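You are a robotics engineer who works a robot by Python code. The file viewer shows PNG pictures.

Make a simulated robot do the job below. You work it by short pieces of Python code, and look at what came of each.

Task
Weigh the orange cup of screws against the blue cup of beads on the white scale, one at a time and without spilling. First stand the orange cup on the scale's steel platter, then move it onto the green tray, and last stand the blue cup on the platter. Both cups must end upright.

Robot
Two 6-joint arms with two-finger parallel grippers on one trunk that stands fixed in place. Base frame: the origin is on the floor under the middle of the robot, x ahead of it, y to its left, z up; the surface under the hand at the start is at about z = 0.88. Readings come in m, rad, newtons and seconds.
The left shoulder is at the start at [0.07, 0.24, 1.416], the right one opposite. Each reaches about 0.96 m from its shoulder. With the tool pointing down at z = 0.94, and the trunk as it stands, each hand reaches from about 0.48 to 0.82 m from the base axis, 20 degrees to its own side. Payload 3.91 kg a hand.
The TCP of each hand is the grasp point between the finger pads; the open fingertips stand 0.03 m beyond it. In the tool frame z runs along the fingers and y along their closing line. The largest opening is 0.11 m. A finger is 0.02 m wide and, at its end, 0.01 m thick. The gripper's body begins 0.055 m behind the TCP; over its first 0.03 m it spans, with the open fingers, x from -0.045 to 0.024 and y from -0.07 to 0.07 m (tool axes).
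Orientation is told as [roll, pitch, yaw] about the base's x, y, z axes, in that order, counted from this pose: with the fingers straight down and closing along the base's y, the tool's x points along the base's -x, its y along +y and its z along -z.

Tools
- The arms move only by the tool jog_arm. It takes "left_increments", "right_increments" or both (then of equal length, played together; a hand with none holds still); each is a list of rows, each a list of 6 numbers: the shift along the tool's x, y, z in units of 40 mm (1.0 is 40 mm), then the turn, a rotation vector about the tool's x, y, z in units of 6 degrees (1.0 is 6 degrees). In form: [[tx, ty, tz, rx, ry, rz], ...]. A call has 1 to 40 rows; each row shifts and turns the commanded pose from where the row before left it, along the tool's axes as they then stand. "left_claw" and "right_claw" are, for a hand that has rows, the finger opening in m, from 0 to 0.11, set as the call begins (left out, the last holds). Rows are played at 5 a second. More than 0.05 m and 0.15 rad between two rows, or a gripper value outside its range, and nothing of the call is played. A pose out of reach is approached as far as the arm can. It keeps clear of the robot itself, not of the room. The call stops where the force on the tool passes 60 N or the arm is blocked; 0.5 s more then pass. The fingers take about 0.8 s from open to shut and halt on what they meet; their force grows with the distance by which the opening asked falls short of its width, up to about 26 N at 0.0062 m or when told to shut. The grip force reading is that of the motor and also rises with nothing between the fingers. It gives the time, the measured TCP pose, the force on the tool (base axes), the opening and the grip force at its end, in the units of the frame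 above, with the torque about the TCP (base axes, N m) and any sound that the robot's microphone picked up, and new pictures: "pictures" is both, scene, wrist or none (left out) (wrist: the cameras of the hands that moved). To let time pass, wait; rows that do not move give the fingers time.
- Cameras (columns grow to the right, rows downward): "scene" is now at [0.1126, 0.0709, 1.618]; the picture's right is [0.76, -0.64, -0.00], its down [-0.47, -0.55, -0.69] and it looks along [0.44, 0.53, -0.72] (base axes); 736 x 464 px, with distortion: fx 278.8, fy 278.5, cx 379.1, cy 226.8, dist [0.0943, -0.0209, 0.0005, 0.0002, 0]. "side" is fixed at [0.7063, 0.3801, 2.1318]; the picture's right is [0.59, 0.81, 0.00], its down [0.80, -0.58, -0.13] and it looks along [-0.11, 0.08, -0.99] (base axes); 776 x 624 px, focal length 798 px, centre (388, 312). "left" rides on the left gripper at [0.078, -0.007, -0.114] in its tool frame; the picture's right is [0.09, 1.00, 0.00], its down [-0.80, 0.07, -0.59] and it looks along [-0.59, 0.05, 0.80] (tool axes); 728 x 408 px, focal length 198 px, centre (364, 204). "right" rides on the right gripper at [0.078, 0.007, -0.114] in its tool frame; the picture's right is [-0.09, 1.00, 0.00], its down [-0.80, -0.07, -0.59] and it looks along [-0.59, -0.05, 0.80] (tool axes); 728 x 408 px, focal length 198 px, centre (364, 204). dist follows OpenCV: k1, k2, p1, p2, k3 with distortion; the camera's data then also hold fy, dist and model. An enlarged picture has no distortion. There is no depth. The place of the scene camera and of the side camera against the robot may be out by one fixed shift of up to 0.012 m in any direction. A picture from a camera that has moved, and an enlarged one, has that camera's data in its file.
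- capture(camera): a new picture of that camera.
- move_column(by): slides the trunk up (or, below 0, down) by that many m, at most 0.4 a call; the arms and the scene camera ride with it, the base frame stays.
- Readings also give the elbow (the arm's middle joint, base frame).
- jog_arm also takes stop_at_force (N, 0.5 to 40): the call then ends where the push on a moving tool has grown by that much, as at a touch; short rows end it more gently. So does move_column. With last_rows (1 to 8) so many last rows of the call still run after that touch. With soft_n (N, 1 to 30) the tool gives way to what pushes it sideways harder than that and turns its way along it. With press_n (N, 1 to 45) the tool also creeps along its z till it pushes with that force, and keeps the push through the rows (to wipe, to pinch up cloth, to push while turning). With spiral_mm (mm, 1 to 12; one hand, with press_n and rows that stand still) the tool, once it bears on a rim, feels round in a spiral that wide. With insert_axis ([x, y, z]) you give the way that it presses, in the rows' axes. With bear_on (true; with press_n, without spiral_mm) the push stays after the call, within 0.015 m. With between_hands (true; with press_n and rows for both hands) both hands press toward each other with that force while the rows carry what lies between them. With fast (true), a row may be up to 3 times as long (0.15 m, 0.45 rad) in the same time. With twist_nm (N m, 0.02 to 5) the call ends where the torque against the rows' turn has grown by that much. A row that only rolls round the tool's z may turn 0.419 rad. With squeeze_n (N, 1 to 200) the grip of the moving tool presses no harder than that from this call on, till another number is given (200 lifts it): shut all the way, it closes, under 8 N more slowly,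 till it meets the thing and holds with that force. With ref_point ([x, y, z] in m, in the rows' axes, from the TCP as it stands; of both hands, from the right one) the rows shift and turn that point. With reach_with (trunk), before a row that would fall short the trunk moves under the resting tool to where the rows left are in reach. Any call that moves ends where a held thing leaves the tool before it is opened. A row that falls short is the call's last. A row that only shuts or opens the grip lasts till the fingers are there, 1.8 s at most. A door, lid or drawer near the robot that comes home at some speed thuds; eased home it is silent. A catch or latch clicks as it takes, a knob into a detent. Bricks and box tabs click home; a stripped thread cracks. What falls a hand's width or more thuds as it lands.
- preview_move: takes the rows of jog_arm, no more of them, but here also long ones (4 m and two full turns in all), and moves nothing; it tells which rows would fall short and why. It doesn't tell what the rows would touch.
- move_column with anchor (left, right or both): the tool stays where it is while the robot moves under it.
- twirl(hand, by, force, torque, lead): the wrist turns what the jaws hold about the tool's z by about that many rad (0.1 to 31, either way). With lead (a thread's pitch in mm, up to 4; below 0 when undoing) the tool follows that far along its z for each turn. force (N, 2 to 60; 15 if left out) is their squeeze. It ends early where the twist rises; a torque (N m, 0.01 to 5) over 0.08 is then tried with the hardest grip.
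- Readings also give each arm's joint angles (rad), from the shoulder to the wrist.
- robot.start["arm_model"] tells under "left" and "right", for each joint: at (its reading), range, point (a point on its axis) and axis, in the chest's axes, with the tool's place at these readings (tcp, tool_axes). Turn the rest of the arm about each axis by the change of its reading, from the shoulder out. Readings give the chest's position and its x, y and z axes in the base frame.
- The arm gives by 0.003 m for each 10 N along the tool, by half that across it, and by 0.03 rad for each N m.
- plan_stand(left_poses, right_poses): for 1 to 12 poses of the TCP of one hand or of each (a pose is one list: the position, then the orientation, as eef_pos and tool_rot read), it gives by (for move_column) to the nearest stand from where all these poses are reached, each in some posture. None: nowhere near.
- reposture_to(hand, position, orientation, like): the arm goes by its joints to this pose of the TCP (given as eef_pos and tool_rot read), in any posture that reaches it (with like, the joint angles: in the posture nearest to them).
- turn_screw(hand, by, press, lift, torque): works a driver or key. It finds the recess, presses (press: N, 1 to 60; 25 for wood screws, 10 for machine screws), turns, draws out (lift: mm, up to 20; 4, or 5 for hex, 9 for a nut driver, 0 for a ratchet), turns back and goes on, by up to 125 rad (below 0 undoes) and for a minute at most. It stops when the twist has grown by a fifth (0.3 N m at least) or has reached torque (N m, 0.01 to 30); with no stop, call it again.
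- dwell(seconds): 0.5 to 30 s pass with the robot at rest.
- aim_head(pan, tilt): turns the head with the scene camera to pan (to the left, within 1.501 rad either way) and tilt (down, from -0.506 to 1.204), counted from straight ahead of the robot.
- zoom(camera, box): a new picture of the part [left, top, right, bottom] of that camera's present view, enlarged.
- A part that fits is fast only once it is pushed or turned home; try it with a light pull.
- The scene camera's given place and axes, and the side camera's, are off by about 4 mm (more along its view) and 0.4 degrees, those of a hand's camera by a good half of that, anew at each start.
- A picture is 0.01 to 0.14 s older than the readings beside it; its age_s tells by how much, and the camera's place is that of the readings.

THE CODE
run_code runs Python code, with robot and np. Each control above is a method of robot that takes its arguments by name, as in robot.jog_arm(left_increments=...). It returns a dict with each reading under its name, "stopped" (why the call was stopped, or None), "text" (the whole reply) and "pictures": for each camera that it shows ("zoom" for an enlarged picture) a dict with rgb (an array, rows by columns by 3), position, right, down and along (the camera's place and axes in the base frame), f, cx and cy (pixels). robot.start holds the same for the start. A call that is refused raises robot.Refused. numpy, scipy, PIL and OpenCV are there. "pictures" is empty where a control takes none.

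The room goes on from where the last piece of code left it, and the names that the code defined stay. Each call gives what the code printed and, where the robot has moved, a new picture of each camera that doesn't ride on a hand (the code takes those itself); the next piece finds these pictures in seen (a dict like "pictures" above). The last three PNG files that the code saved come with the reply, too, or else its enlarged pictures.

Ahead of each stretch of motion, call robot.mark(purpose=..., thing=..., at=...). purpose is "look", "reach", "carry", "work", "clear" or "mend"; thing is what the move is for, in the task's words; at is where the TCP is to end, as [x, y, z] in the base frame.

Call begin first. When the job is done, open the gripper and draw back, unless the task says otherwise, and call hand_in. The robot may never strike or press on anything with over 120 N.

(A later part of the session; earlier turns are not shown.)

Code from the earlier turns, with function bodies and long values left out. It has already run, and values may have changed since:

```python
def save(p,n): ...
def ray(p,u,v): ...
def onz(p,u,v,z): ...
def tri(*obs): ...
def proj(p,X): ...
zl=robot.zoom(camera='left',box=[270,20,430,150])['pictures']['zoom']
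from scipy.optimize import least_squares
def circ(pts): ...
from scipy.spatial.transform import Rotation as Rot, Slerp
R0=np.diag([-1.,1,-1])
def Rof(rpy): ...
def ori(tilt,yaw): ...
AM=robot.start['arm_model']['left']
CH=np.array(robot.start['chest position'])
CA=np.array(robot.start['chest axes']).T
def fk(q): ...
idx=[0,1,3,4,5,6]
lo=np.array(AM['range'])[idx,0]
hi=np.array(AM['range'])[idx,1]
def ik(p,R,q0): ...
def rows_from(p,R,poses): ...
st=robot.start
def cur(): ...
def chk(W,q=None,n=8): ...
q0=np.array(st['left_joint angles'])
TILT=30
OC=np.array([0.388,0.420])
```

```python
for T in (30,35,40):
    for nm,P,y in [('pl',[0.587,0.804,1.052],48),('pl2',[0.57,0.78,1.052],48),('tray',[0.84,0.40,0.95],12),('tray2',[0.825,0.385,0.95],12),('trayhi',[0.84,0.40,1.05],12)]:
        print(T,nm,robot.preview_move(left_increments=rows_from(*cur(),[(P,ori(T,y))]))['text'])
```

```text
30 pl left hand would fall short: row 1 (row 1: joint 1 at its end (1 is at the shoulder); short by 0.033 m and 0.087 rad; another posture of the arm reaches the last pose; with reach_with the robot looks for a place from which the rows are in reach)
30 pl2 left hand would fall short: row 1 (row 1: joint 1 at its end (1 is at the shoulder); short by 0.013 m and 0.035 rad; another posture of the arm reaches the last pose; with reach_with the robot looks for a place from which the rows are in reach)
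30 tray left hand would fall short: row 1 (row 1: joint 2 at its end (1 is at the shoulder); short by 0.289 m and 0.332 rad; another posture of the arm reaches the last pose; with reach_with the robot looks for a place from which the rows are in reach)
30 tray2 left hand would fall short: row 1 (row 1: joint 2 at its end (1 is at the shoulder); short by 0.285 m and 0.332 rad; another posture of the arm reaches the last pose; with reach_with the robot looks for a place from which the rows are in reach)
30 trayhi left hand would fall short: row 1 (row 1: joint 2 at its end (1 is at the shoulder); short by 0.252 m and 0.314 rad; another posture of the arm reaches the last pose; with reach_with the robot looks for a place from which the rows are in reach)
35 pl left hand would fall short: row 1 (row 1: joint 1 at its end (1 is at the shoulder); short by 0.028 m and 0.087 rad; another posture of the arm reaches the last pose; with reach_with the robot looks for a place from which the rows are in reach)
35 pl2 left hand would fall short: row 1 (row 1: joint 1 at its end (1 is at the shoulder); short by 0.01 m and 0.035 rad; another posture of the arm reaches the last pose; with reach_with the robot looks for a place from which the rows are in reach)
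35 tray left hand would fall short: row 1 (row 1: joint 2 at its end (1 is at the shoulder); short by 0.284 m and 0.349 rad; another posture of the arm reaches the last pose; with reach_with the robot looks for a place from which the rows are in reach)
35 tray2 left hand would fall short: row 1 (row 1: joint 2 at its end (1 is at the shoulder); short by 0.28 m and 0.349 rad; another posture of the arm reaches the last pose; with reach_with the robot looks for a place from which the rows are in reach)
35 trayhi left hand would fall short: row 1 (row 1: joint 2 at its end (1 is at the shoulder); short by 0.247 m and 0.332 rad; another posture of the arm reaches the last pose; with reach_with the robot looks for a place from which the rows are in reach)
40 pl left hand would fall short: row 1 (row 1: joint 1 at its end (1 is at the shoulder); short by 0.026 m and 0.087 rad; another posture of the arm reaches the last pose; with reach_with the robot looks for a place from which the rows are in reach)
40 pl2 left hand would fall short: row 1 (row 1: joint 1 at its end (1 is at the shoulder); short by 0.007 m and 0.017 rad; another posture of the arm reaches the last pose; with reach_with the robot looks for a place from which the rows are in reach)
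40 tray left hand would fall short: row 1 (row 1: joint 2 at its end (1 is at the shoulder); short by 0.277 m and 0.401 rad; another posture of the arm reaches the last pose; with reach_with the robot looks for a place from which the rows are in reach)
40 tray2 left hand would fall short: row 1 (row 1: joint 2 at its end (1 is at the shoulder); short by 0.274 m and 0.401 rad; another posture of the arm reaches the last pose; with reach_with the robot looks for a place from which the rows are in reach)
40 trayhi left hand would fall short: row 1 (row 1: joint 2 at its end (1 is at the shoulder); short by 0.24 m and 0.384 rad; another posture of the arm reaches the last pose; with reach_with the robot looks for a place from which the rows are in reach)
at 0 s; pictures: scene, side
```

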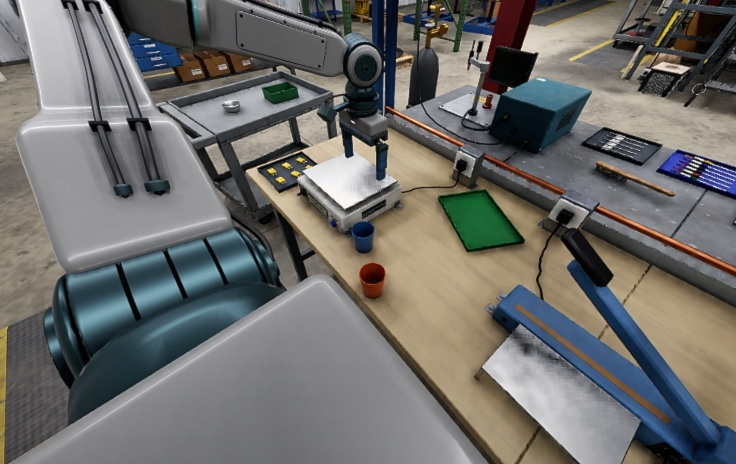

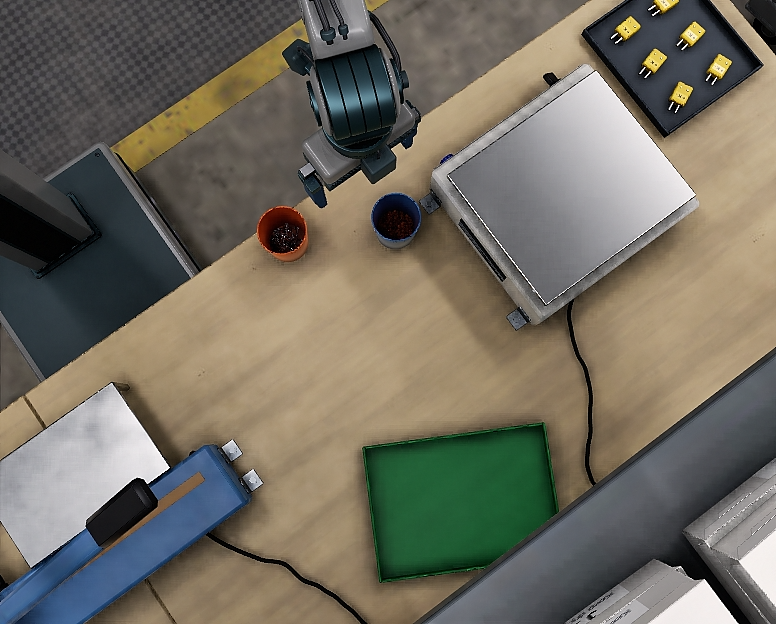

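```python
YO=35
Rg=ori(TILT,YO)
pre=np.r_[OC,0.945]-Rg[:,2]*0.04+np.array([0,0,0.065])
qp,e=ik(pre,Rg,[-0.36,0.84,0,2.34,0.34,-1.5,1.05]);print(pre,qp,e)
robot.mark(purpose='reach',thing='orange cup of screws',at=[float(OC[0]),float(OC[1]),0.945])
st=robot.reposture_to(hand='left',position=[float(x) for x in pre],orientation=[0,float(-np.radians(TILT)),float(np.radians(YO))],like=[float(x) for x in qp])
print(st['text'])
c1=robot.capture(camera='left')['pictures']['left'];save(c1,'c1.png')
uv=proj(c1,np.r_[OC,0.968])[0];print(uv)
c1z=robot.zoom(camera='left',box=[int(uv[0]-110),int(max(0,uv[1]-70)),int(uv[0]+110),int(uv[1]+70)])['pictures']['zoom'];save(c1z,'c1z.png')
```

```text
[0.3716 0.4085 1.0446] [-0.3535  0.7686  0.      2.3871  0.2631 -1.5987  1.0924] 1.0295753239865965e-10
t: 4.1
left_eef_pos: [0.3724, 0.4088, 1.0446]
left_tool_rot: [0.001, -0.525, 0.613]
left_ft_force: [0.2, -0.2, -0.4]
left_torque: [0.04, -0.01, 0.01]
left_gripper_width: 0.1101
left_finger_force: 0.1
left_joint angles: [-0.363, 0.785, 0.0, 2.393, 0.267, -1.592, 1.11]
left_elbow: [-0.0138, 0.5299, 1.138]
right_eef_pos: [0.7253, -0.2389, 1.1018]
right_tool_rot: [0.0, 0.004, -0.001]
right_ft_force: [-0.3, 0.0, -0.6]
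right_torque: [0.0, 0.02, -0.02]
right_gripper_width: 0.11
right_finger_force: 0.1
right_joint angles: [0.838, 0.0, 0.0, 1.178, 0.0, -2.016, 0.0]
right_elbow: [0.3873, -0.2402, 1.1556]
trunk travel left (down, up): [-0.911, 0.029]
chest position: [0.0034, 0.0003, 1.4154]
chest axes: [[1.0, 0.0, -0.0025], [0.0, 1.0, -0.001], [0.0025, 0.001, 1.0]]
head pan, tilt: [0.871, 0.805]
[366.5012 131.4322]
at 4 s; pictures: scene, side, c1.png, c1z.png
```

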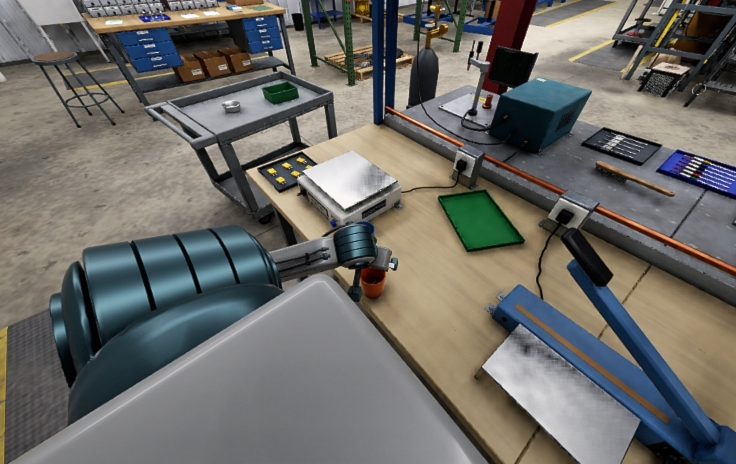

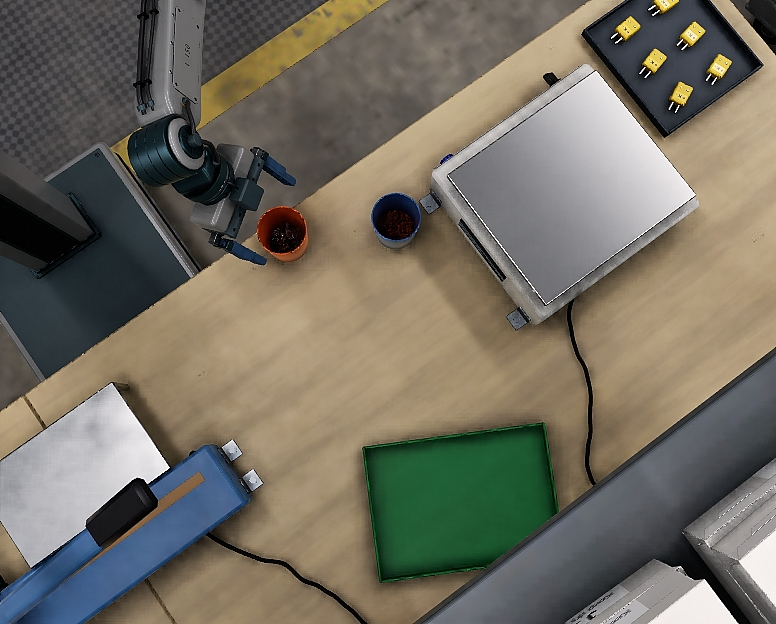

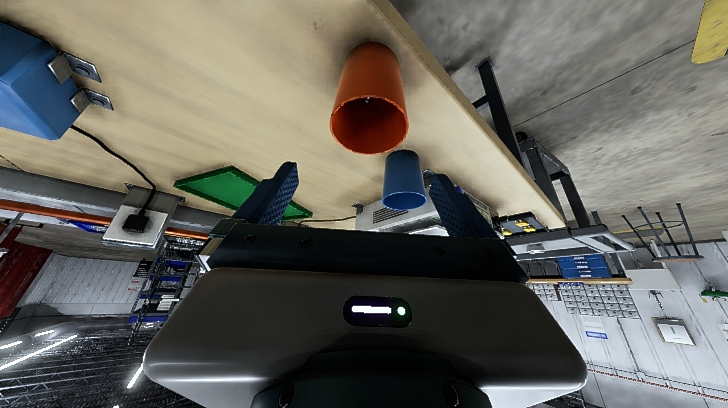

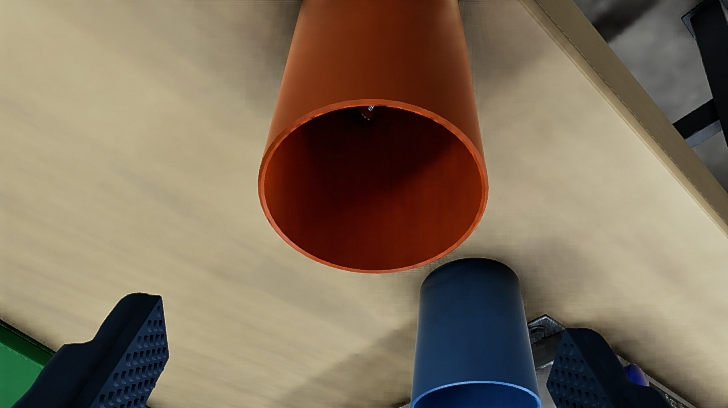

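```python
c1b=robot.zoom(camera='left',box=[300,25,460,215])['pictures']['zoom'];save(c1b,'c1b.png')
obs=[(zl,[(151,108),(207,37),(289,140),(233,209)]),(c1z,[(258,186),(372,99),(489,187),(374,274)])]
def fitrim(obs,x0):
    def f(q):
        return np.concatenate([[np.linalg.norm(onz(p,u,v,q[2])[:2]-q[:2])-q[3] for u,v in L] for p,L in obs])
    r=least_squares(f,x0);return r.x,r.fun
print(fitrim(obs,[0.388,0.42,0.968,0.037]))
for z in (0.962,0.966,0.97): print(z,circ([onz(c1z,u,v,z) for u,v in obs[1][1]]))
print('bolt',tri((zl,559,294),(c1z,539,326)))
W=[(np.r_[OC,0.945],Rg),(np.r_[OC,1.0],Rg),([0.44,0.47,1.08],ori(TILT,42)),([0.52,0.58,1.10],ori(TILT,48)),([0.587,0.804,1.10],ori(TILT,48)),([0.587,0.804,1.048],ori(TILT,48)),([0.587,0.804,1.10],ori(TILT,48)),([0.835,0.395,1.05],ori(TILT,12)),([0.835,0.395,0.945],ori(TILT,12)),([0.80,0.39,1.05],ori(TILT,12)),([0.47,0.569,1.05],ori(TILT,45)),([0.47,0.569,0.945],ori(TILT,45))]
print(robot.preview_move(left_increments=rows_from(*cur(),W))['text'])
```

```text
(array([0.3879, 0.4215, 0.9661, 0.0365]), array([ 0.    , -0.0007, -0.0014,  0.0011, -0.0008,  0.0005,  0.0012,
        0.0001]))
0.962 [0.3904 0.4248 0.0378]
0.966 [0.3871 0.4222 0.0367]
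0.97 [0.3839 0.4196 0.0357]
bolt (array([0.468 , 0.6392, 0.8802]), array([0.0016, 0.0016]))
every row is in reach
at 4 s; pictures: scene, side, c1b.png
```

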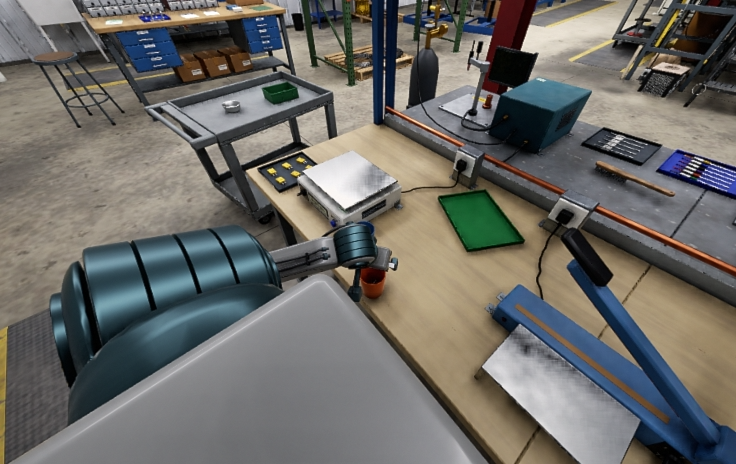

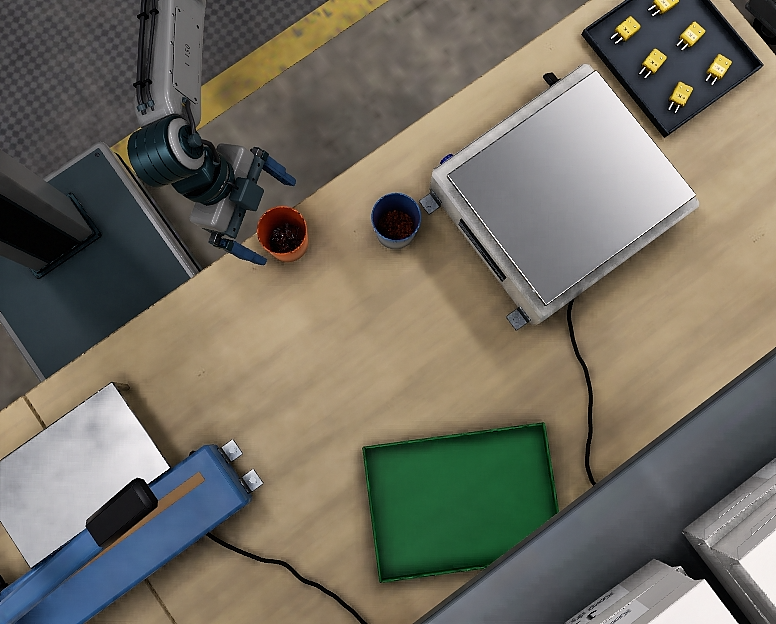

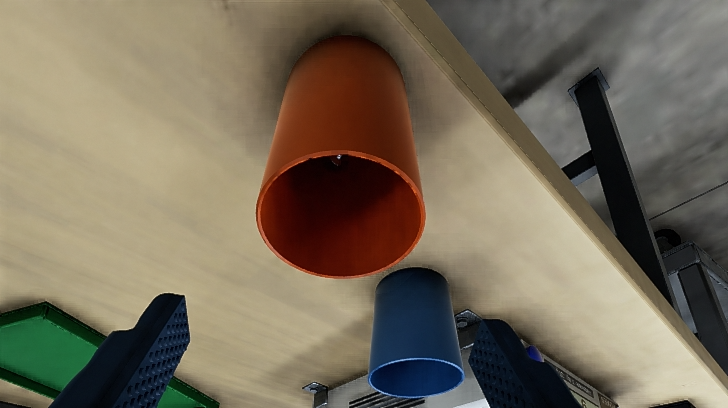

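```python
from scipy.interpolate import CubicSpline, PchipInterpolator
p,R=cur()
print('finger corners',proj(c1z,[p+R@np.array([a,b,0.03]) for b in (-0.055,0.055) for a in (0.01,-0.01)]))
def bez(ctrl,n=200):
    from scipy.interpolate import BSpline
    C=np.array(ctrl,float);k=min(3,len(C)-1)
    t=np.r_[[0]*k,np.linspace(0,1,len(C)-k+1),[1]*k]
    return BSpline(t,C,k)(np.linspace(0,1,n))
def path(ctrl,Rend=None,n=10,rs=(0,1)):
    p,R=cur();pts=bez([p]+[np.array(c,float) for c in ctrl])
    L=np.r_[0,np.cumsum(np.linalg.norm(np.diff(pts,axis=0),axis=1))]
    Rend=R if Rend is None else Rend
    sl=Slerp([0,1],Rot.from_matrix([R,Rend]));out=[]
    for i in range(1,n+1):
        s=0.5-0.5*np.cos(np.pi*i/n)
        P=np.array([np.interp(s*L[-1],L,pts[:,j]) for j in range(3)])
        u=np.clip((s-rs[0])/(rs[1]-rs[0]),0,1)
        out.append((P,sl(u).as_matrix()))
    return out
def show(r):
    print('stopped:',r['stopped'],'| t',r['t'],'pos',r['left_eef_pos'],'rot',r['left_tool_rot'],'F',r['left_ft_force'],'T',r['left_torque'],'w',r['left_gripper_width'],'grip',r['left_finger_force'])
    for l in r['text'].split('\n'):
        if any(k in l.lower() for k in ('sound','heard','short','stop')): print('  >',l)
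def go(poses,**kw):
    global st
    st=robot.jog_arm(left_increments=rows_from(*cur(),poses),**kw);show(st);return st
def grip(w,n=1,**kw):
    global st
    st=robot.jog_arm(left_increments=[[0]*6]*n,left_claw=w,**kw);show(st);return st
OC=np.array([0.3875,0.4215]);GZ=0.942
G=np.r_[OC,GZ]
P=path([G+[-0.003,-0.002,0.04],G],Rg,n=7)
print(robot.preview_move(left_increments=rows_from(*cur(),P))['text'])
go(P,pictures='wrist')
save(st['pictures']['left'],'c2.png')
```

```text
finger corners [[154.2778 284.136 ]
 [162.9005 350.2293]
 [563.1373 317.534 ]
 [542.8056 379.0867]]
every row is in reach
stopped: None | t 6.2 pos [0.3876, 0.4208, 0.9443] rot [0.003, -0.524, 0.61] F [0.6, 0.4, -0.4] T [-0.02, 0.0, 0.02] w 0.1101 grip 0.0
at 6 s; pictures: scene, side, c2.png
```

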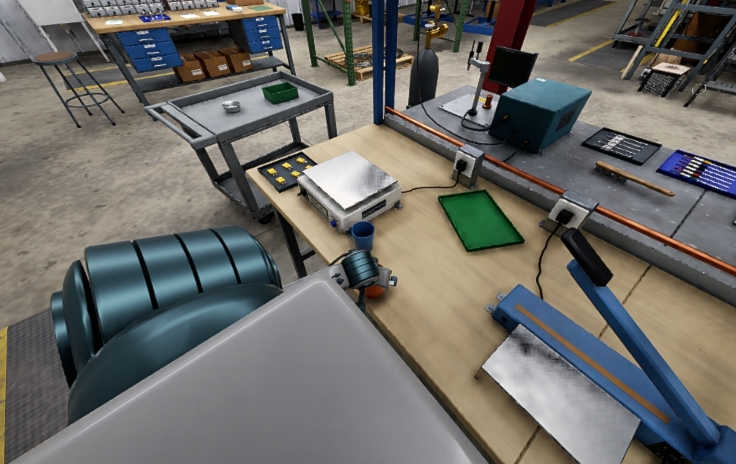

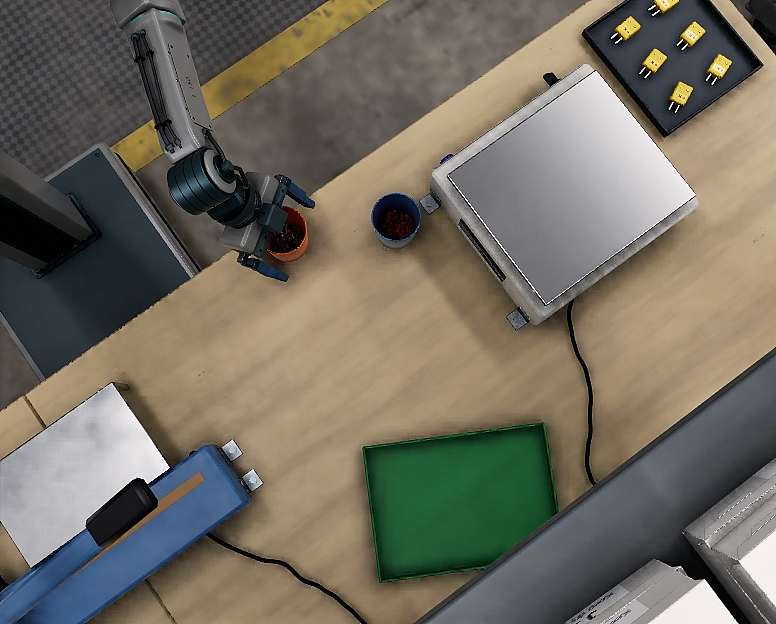

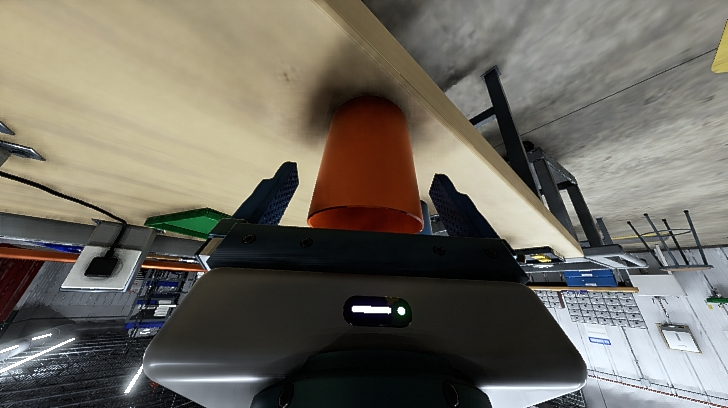

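```python
grip(0.0,squeeze_n=15,pictures='wrist')
save(st['pictures']['left'],'c3.png')
zz=robot.zoom(camera='side',box=[220,170,340,290])['pictures']['zoom'];save(zz,'zz.png')
```

```text
stopped: None | t 8.7 pos [0.3876, 0.4206, 0.9445] rot [0.001, -0.519, 0.61] F [0.5, -0.5, 1.4] T [0.04, 0.01, -0.02] w 0.0719 grip 15.0
at 9 s; pictures: scene, side, c3.png, zz.png
```

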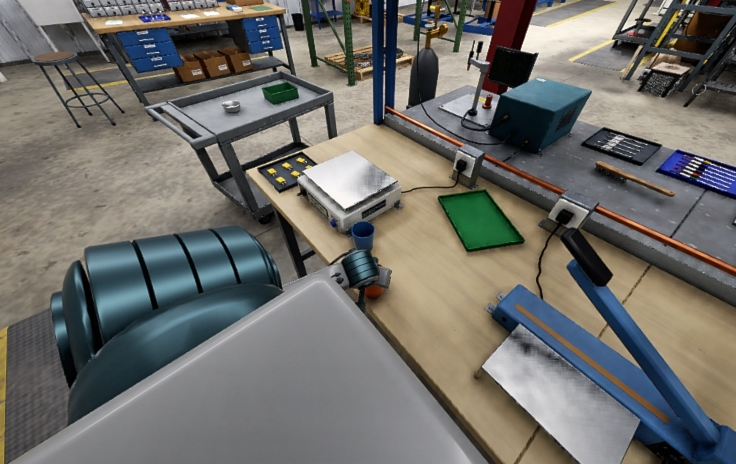

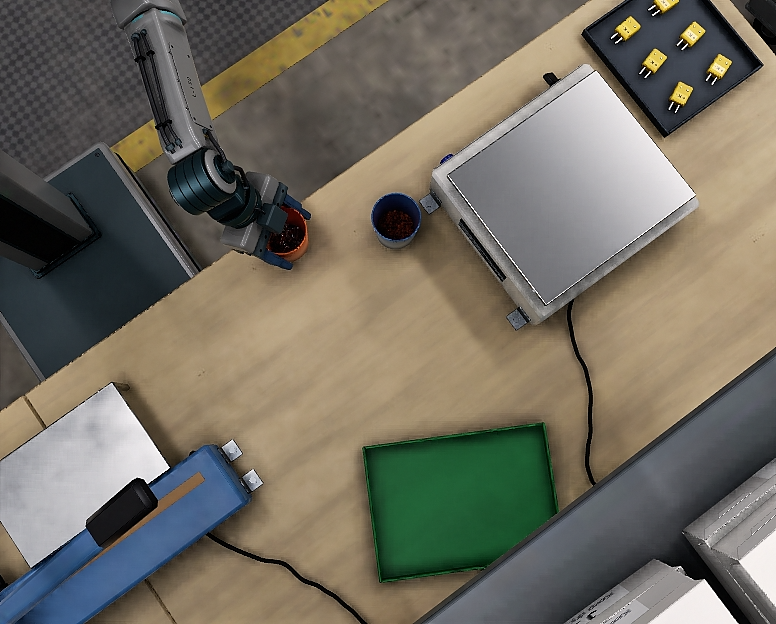

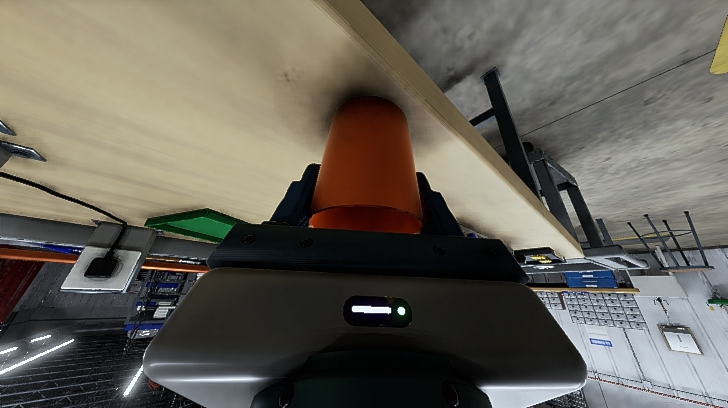

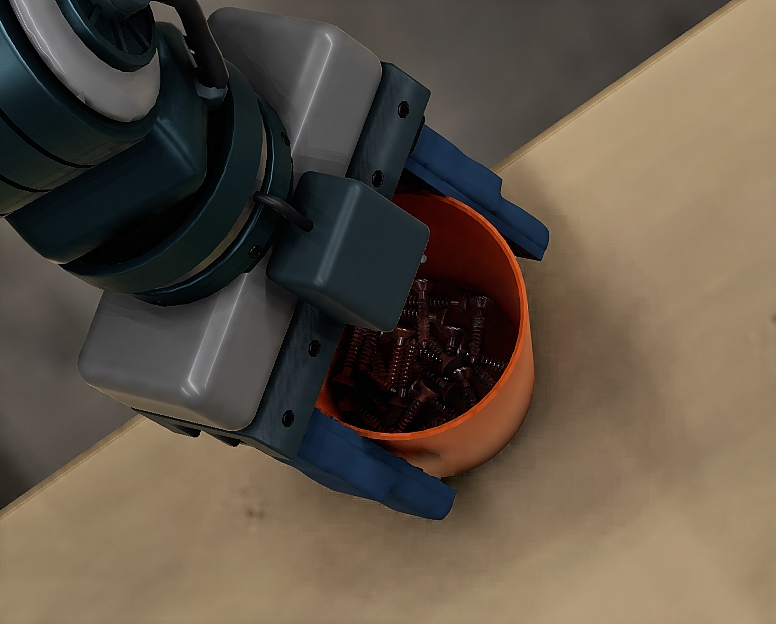

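```python
PL=np.array([0.587,0.803]);YP=48
p,R=cur()
P=path([p+[0,0,0.07],[0.42,0.43,1.10],[0.53,0.56,1.125],[0.587,0.77,1.125],[*PL,1.11],[*PL,1.068]],ori(TILT,YP),n=22,rs=(0.08,0.85))
for a,_ in P[::2]: print(a)
pv=robot.preview_move(left_increments=rows_from(*cur(),P))['text'];print(pv)
if 'every row' in pv:
    robot.mark(purpose='carry',thing='orange cup of screws onto the steel platter',at=[float(PL[0]),float(PL[1]),1.053])
    go(P,pictures='wrist');save(st['pictures']['left'],'c4.png')
    zz=robot.zoom(camera='scene',box=[280,130,420,245])['pictures']['zoom'];save(zz,'zz.png')
```

```text
[0.3876 0.4206 0.9475]
[0.3885 0.4209 0.9711]
[0.3949 0.4237 1.0157]
[0.4195 0.4402 1.0707]
[0.466  0.4874 1.1062]
[0.5116 0.555  1.1193]
[0.5452 0.6306 1.1236]
[0.5678 0.7032 1.1235]
[0.5819 0.7646 1.1186]
[0.5868 0.7995 1.0942]
[0.587 0.803 1.071]
every row is in reach
stopped: stopped in row 12 (left hand): the held thing left the tool; the commanded pose is now the measured one | t 11.4 pos [0.4704, 0.4997, 1.104] rot [0.003, -0.524, 0.696] F [-0.7, 0.1, -0.2] T [0.03, -0.05, 0.02] w 0.0573 grip 0.0
  > stopped in row 12 (left hand): the held thing left the tool; the commanded pose is now the measured one
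at 12 s; pictures: scene, side, c4.png, zz.png
```

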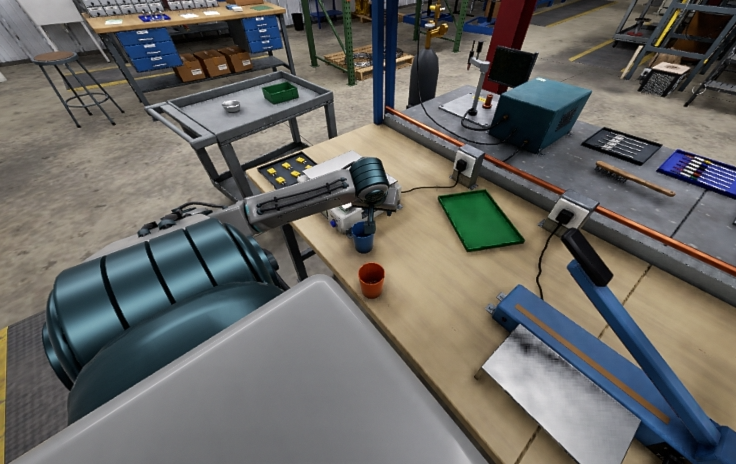

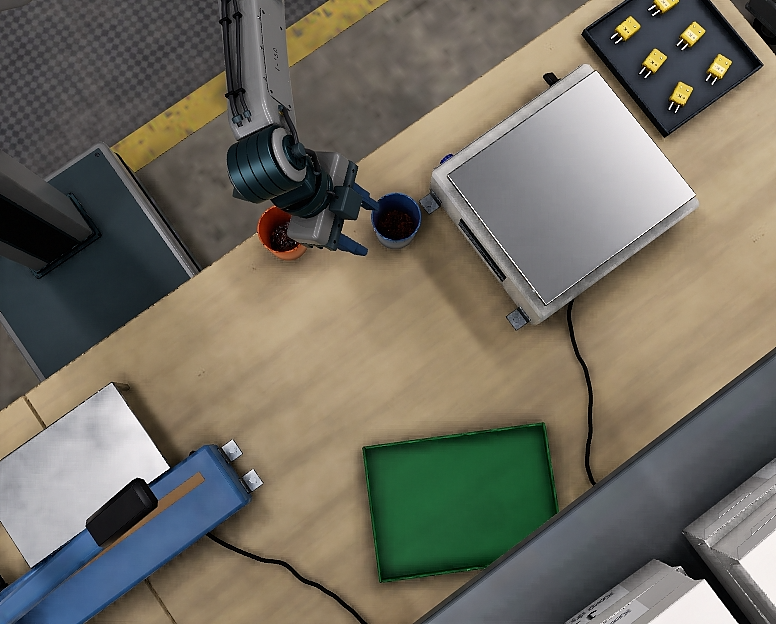

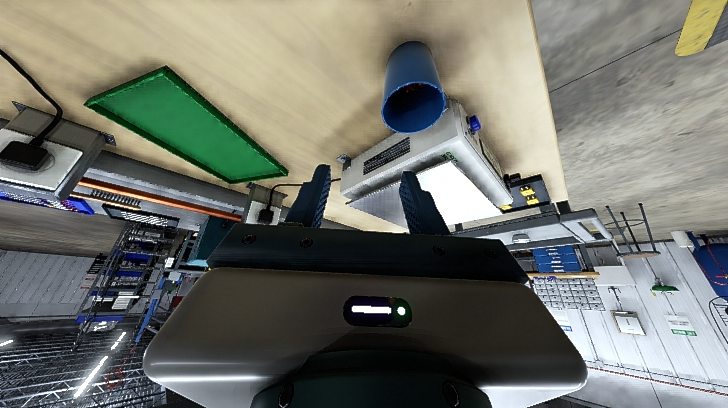

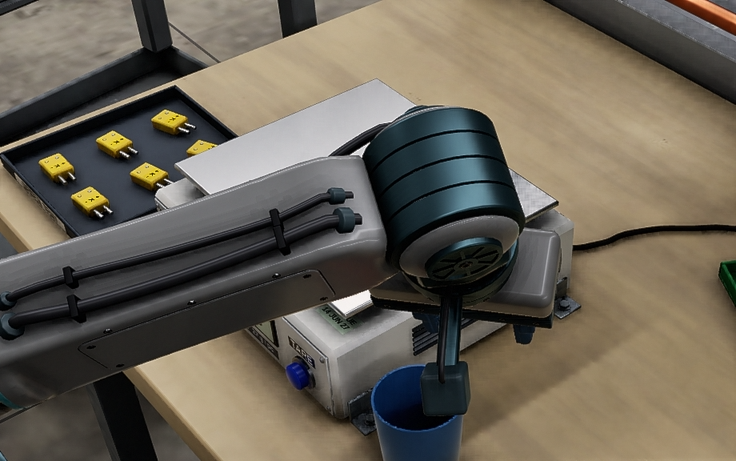

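```python
print(st['text'])
y1=robot.zoom(camera='side',box=[240,160,440,290])['pictures']['zoom']
y2=robot.zoom(camera='scene',box=[320,205,420,310])['pictures']['zoom']
y3=robot.zoom(camera='side',box=[250,195,320,270])['pictures']['zoom']
save(y1,'y1.png');save(y2,'y2.png');save(y3,'y3.png')
```

```text
t: 11.4
left_eef_pos: [0.4704, 0.4997, 1.104]
left_tool_rot: [0.003, -0.524, 0.696]
left_ft_force: [-0.7, 0.1, -0.2]
left_torque: [0.03, -0.05, 0.02]
left_gripper_width: 0.0573
left_finger_force: 0.0
left_joint angles: [-0.066, 1.009, 0.0, 2.142, 0.565, -1.59, 1.124]
left_elbow: [0.0761, 0.5865, 1.1969]
right_eef_pos: [0.7245, -0.2402, 1.1028]
right_tool_rot: [0.0, 0.002, -0.001]
right_ft_force: [0.0, -0.5, 0.1]
right_torque: [0.06, -0.01, 0.0]
right_gripper_width: 0.11
right_finger_force: 0.0
right_joint angles: [0.836, 0.002, 0.0, 1.183, 0.0, -2.018, 0.0]
right_elbow: [0.3887, -0.2415, 1.1564]
left joints allow a turn about the tool's z of: [4.014, -1.745]
trunk travel left (down, up): [-0.911, 0.029]
chest position: [0.0031, 0.0004, 1.4154]
chest axes: [[1.0, 0.0, -0.0023], [0.0, 1.0, -0.001], [0.0023, 0.001, 1.0]]
head pan, tilt: [0.871, 0.805]
stopped in row 12 (left hand): the held thing left the tool; the commanded pose is now the measured one
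at 14 s; pictures: y1.png, y2.png, y3.png
```

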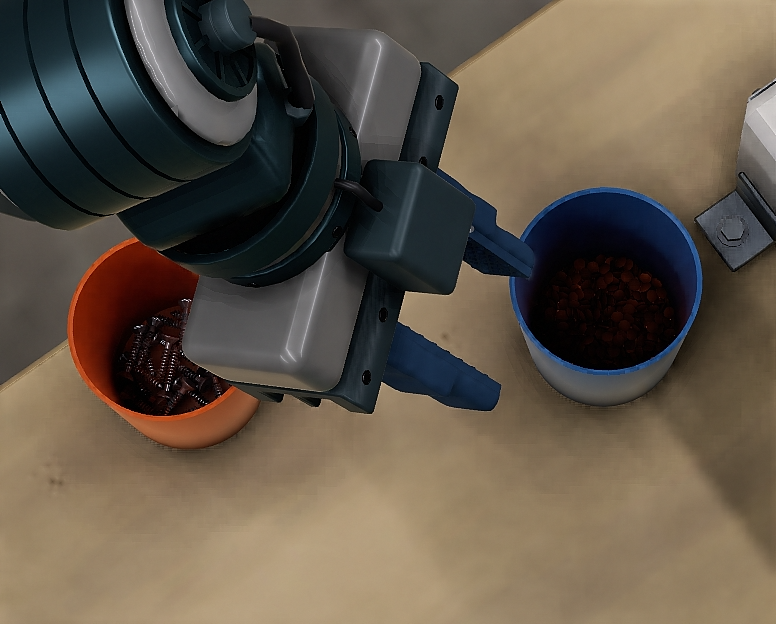

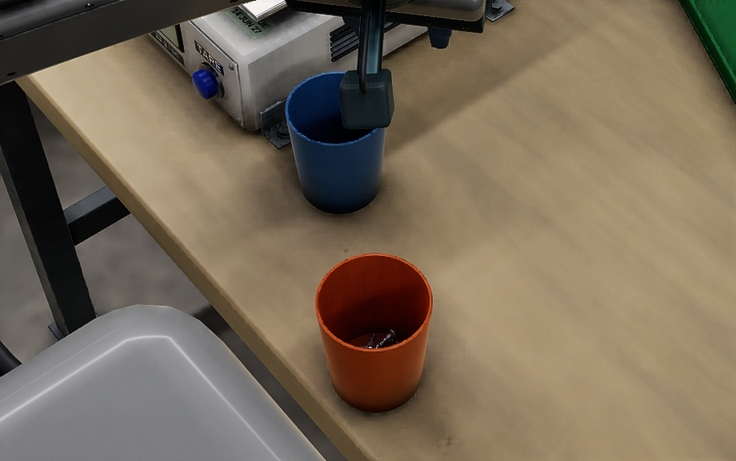

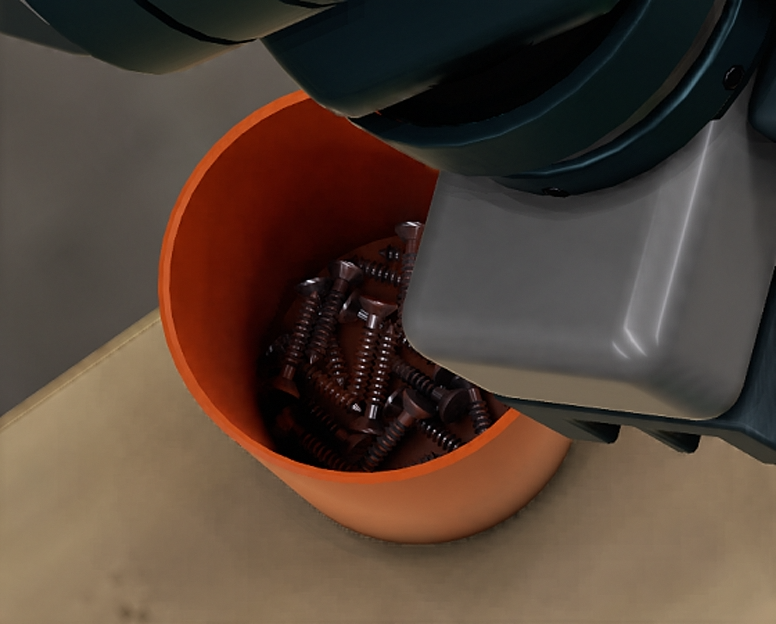

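```python
OC=np.array([0.386,0.4235]);GZ=0.935
def fwd(y): return np.array([np.cos(np.radians(y)),np.sin(np.radians(y))])
G=np.r_[OC-0.003*fwd(YO),GZ]
P=path([G+[0.025,0.02,0.135],G+[0,0,0.075],G],Rg,n=12,rs=(0,0.6))
for a,_ in P: print(a)
pv=robot.preview_move(left_increments=rows_from(*cur(),P))['text'];print(pv)
if 'every row' in pv:
    robot.mark(purpose='mend',thing='orange cup of screws',at=[float(x) for x in G])
    go(P,left_claw=0.11,squeeze_n=200,pictures='wrist');save(st['pictures']['left'],'c5.png')
    zz=robot.zoom(camera='side',box=[220,170,340,290])['pictures']['zoom'];save(zz,'zz.png')
```

```text
[0.4679 0.4973 1.1026]
[0.4605 0.4905 1.0981]
[0.4491 0.4799 1.0902]
[0.4349 0.4669 1.078 ]
[0.4198 0.4532 1.061 ]
[0.406  0.441  1.0393]
[0.3954 0.4318 1.0145]
[0.3887 0.426  0.9895]
[0.3852 0.4231 0.9672]
[0.3839 0.422  0.9497]
[0.3836 0.4218 0.9388]
[0.3835 0.4218 0.935 ]
every row is in reach
stopped: None | t 17.8 pos [0.3821, 0.4202, 0.934] rot [-0.002, -0.518, 0.61] F [0.3, 0.5, -0.7] T [-0.03, -0.02, -0.03] w 0.1099 grip 0.0
at 18 s; pictures: scene, side, c5.png, zz.png
```

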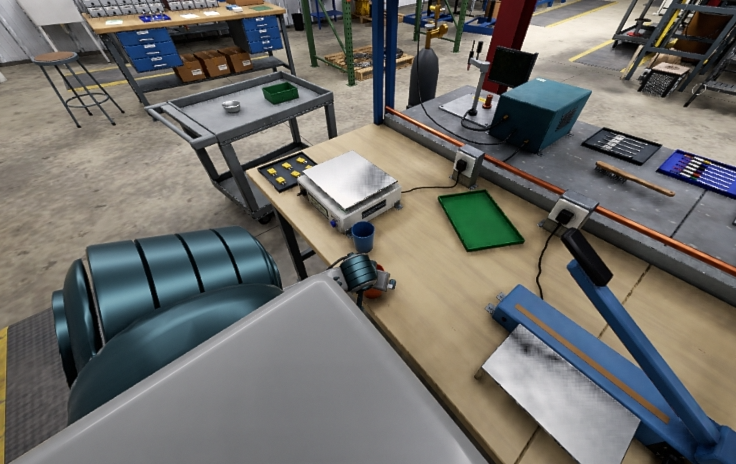

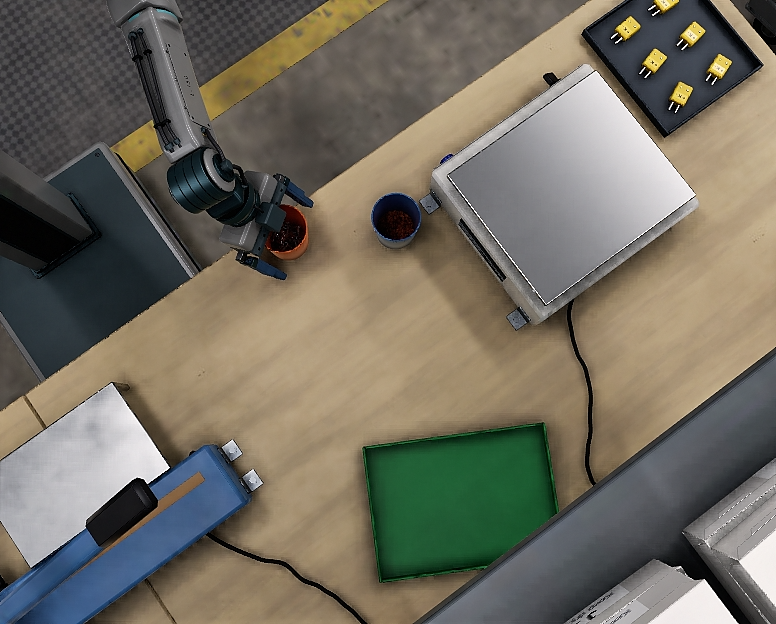

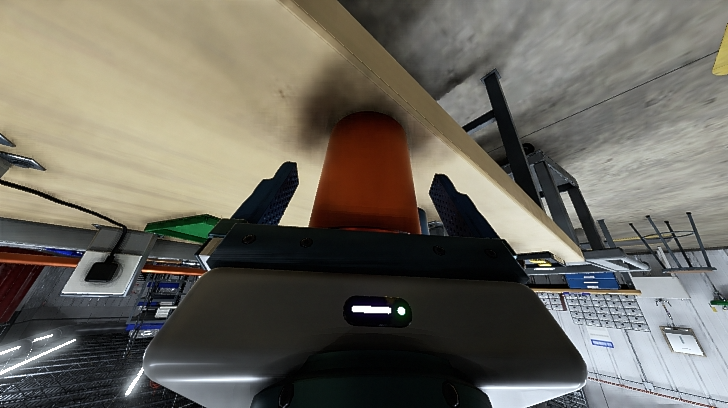

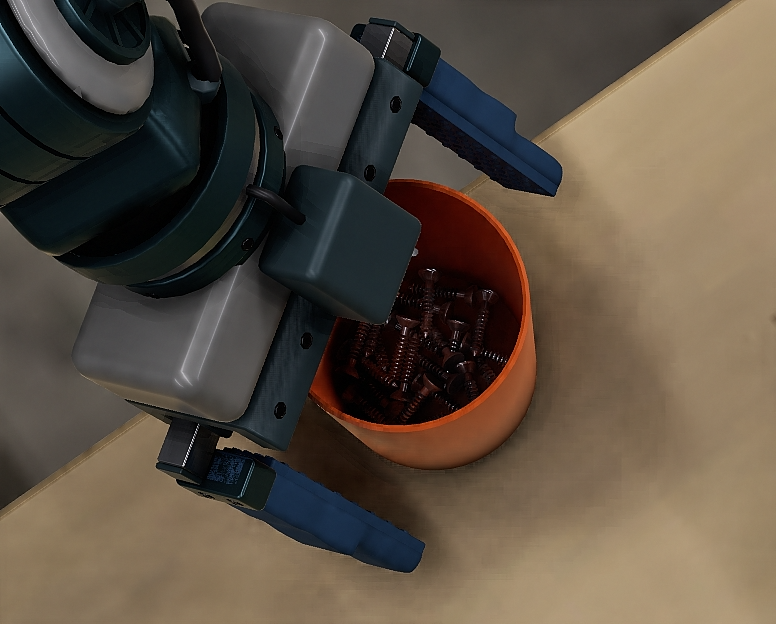

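```python
grip(0.0)
save(robot.capture(camera='left')['pictures']['left'],'c6.png')
if 0.06<st['left_gripper_width']<0.078:
    ZG=st['left_eef_pos'][2]
    robot.mark(purpose='carry',thing='orange cup of screws onto the steel platter',at=[float(PL[0]),float(PL[1]),1.043])
    p,R=cur()
    go(path([p+[0,0,0.025]],None,n=4),pictures='wrist');save(st['pictures']['left'],'c7.png')
    zz=robot.zoom(camera='side',box=[220,170,340,290])['pictures']['zoom'];save(zz,'zz.png')
```

```text
stopped: None | t 19.1 pos [0.382, 0.4205, 0.9345] rot [0.001, -0.519, 0.608] F [-0.4, 0.4, 0.7] T [-0.04, 0.06, -0.02] w 0.071 grip 25.7
stopped: None | t 20.6 pos [0.3835, 0.4202, 0.9599] rot [-0.001, -0.519, 0.608] F [0.1, 0.0, -1.2] T [-0.02, 0.01, -0.03] w 0.071 grip 24.8
at 21 s; pictures: scene, side, c6.png, c7.png, zz.png
```

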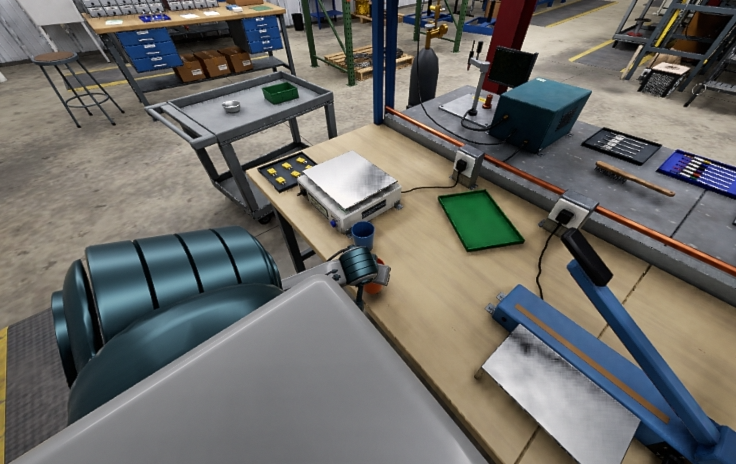

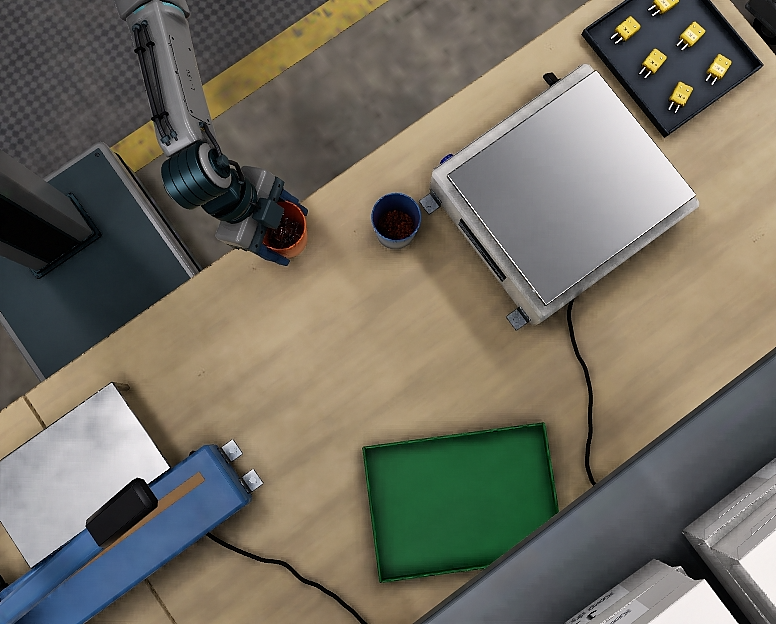

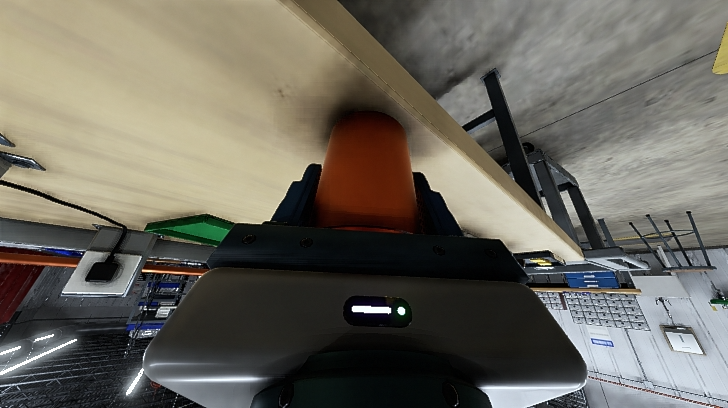

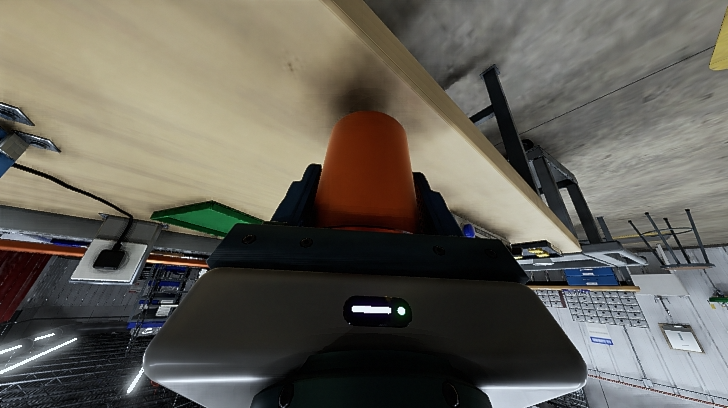

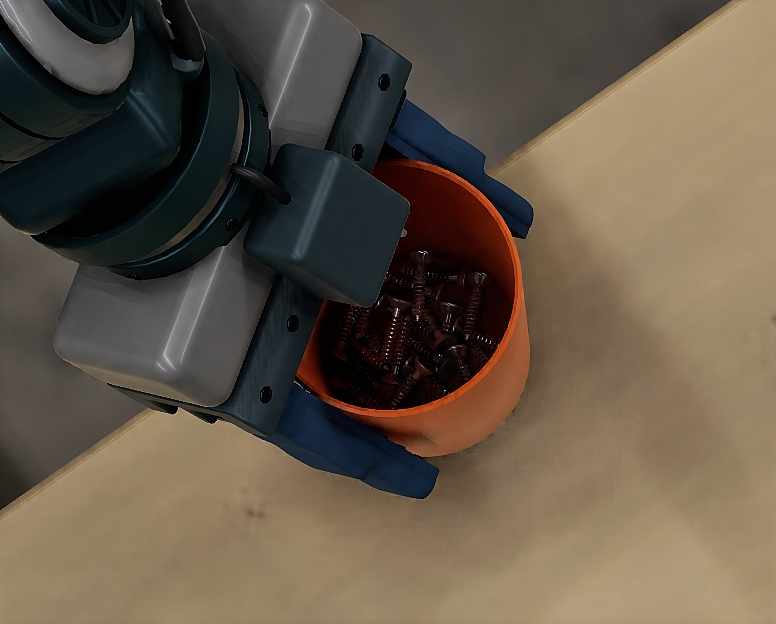

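```python
p,R=cur()
P=path([p+[0,0,0.055],[0.425,0.43,1.085],[0.54,0.56,1.105],[0.587,0.77,1.11],[*PL,1.095],[*PL,1.058]],ori(TILT,YP),n=24,rs=(0.05,0.85))
pv=robot.preview_move(left_increments=rows_from(*cur(),P))['text'];print(pv)
if 'every row' in pv:
    go(P,pictures='wrist');save(st['pictures']['left'],'c4.png')
    zz=robot.zoom(camera='scene',box=[280,130,420,245])['pictures']['zoom'];save(zz,'zz.png')
```

```text
every row is in reach
stopped: None | t 26.4 pos [0.5847, 0.8029, 1.0588] rot [-0.005, -0.53, 0.841] F [-0.3, -0.1, 0.1] T [0.01, 0.01, -0.02] w 0.071 grip 25.3
at 26 s; pictures: scene, side, c4.png, zz.png
```

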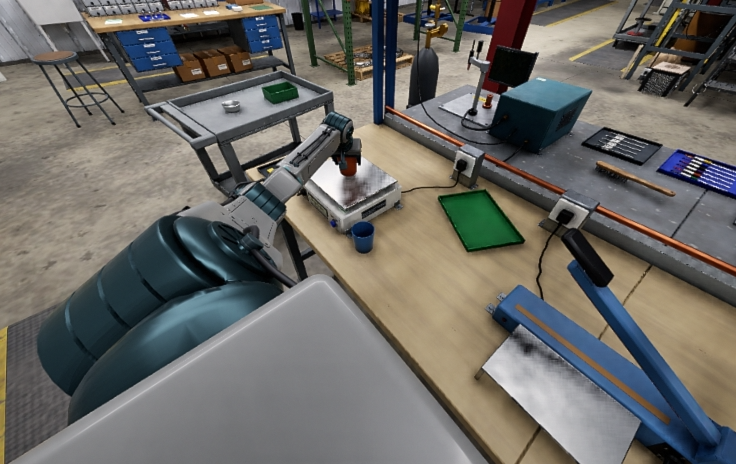

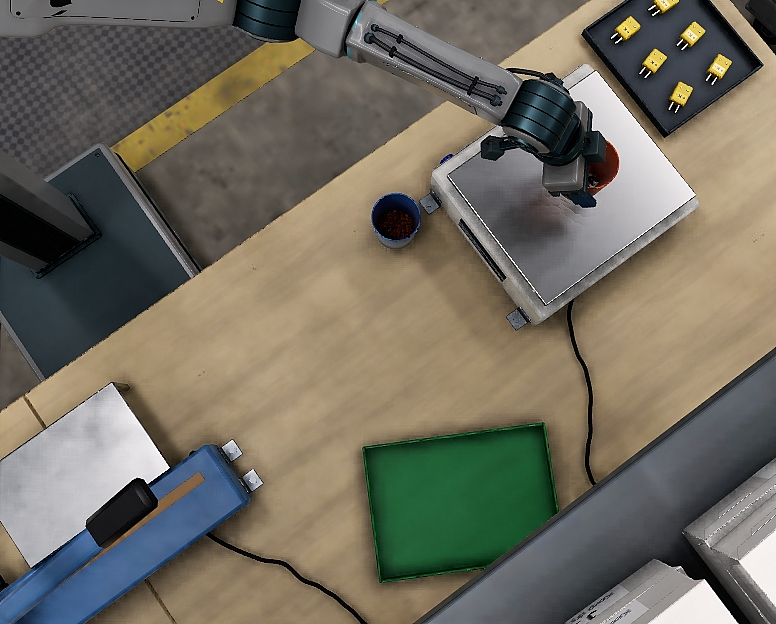

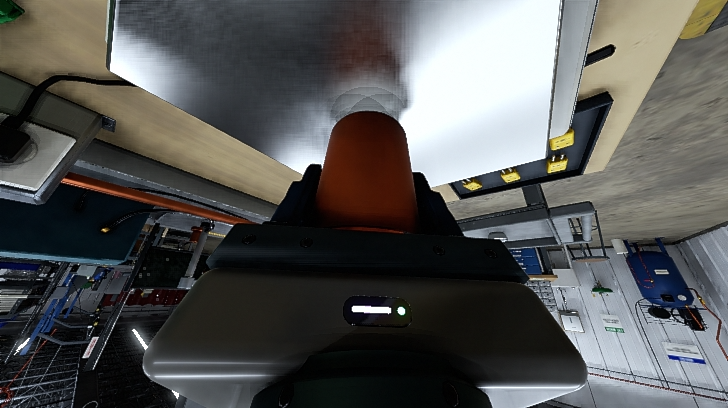

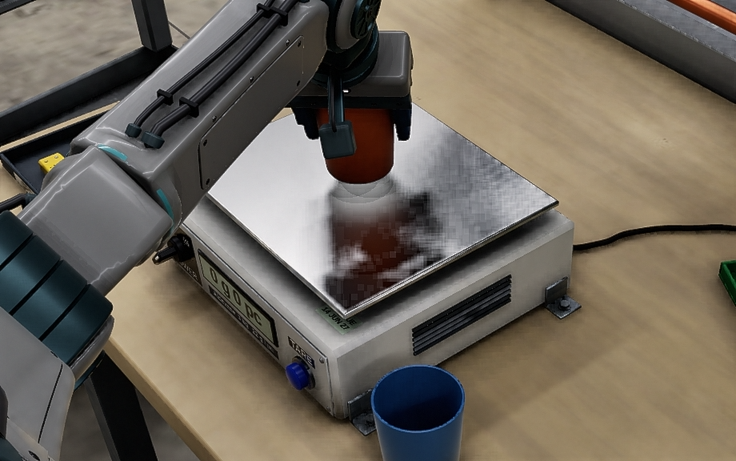

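```python
def lower(dz,step=0.003,F=2.5,Rend=None):
    p,R=cur();n=int(round(dz/step));Rend=R if Rend is None else Rend
    sl=Slerp([0,1],Rot.from_matrix([R,Rend]))
    return go([(p-[0,0,step*(i+1)],sl(min(1,(i+1)/2)).as_matrix()) for i in range(n)],stop_at_force=F,pictures='wrist')
lower(0.024,Rend=Rof([0,-0.52,0.841]))
save(st['pictures']['left'],'c4.png')
zz=robot.zoom(camera='scene',box=[280,130,420,245])['pictures']['zoom'];save(zz,'zz.png')
```

```text
stopped: stopped in row 8 (left hand): the force on the tool changed by as much as was asked; the commanded pose now lies on the row's line, as far along as the tool got | t 28.6 pos [0.585, 0.8026, 1.0419] rot [0.003, -0.519, 0.838] F [0.3, -1.0, 1.4] T [-0.06, -0.06, 0.0] w 0.071 grip 24.7
  > stopped in row 8 (left hand): the force on the tool changed by as much as was asked; the commanded pose now lies on the row's line, as far along as the tool got
at 29 s; pictures: scene, side, c4.png, zz.png
```

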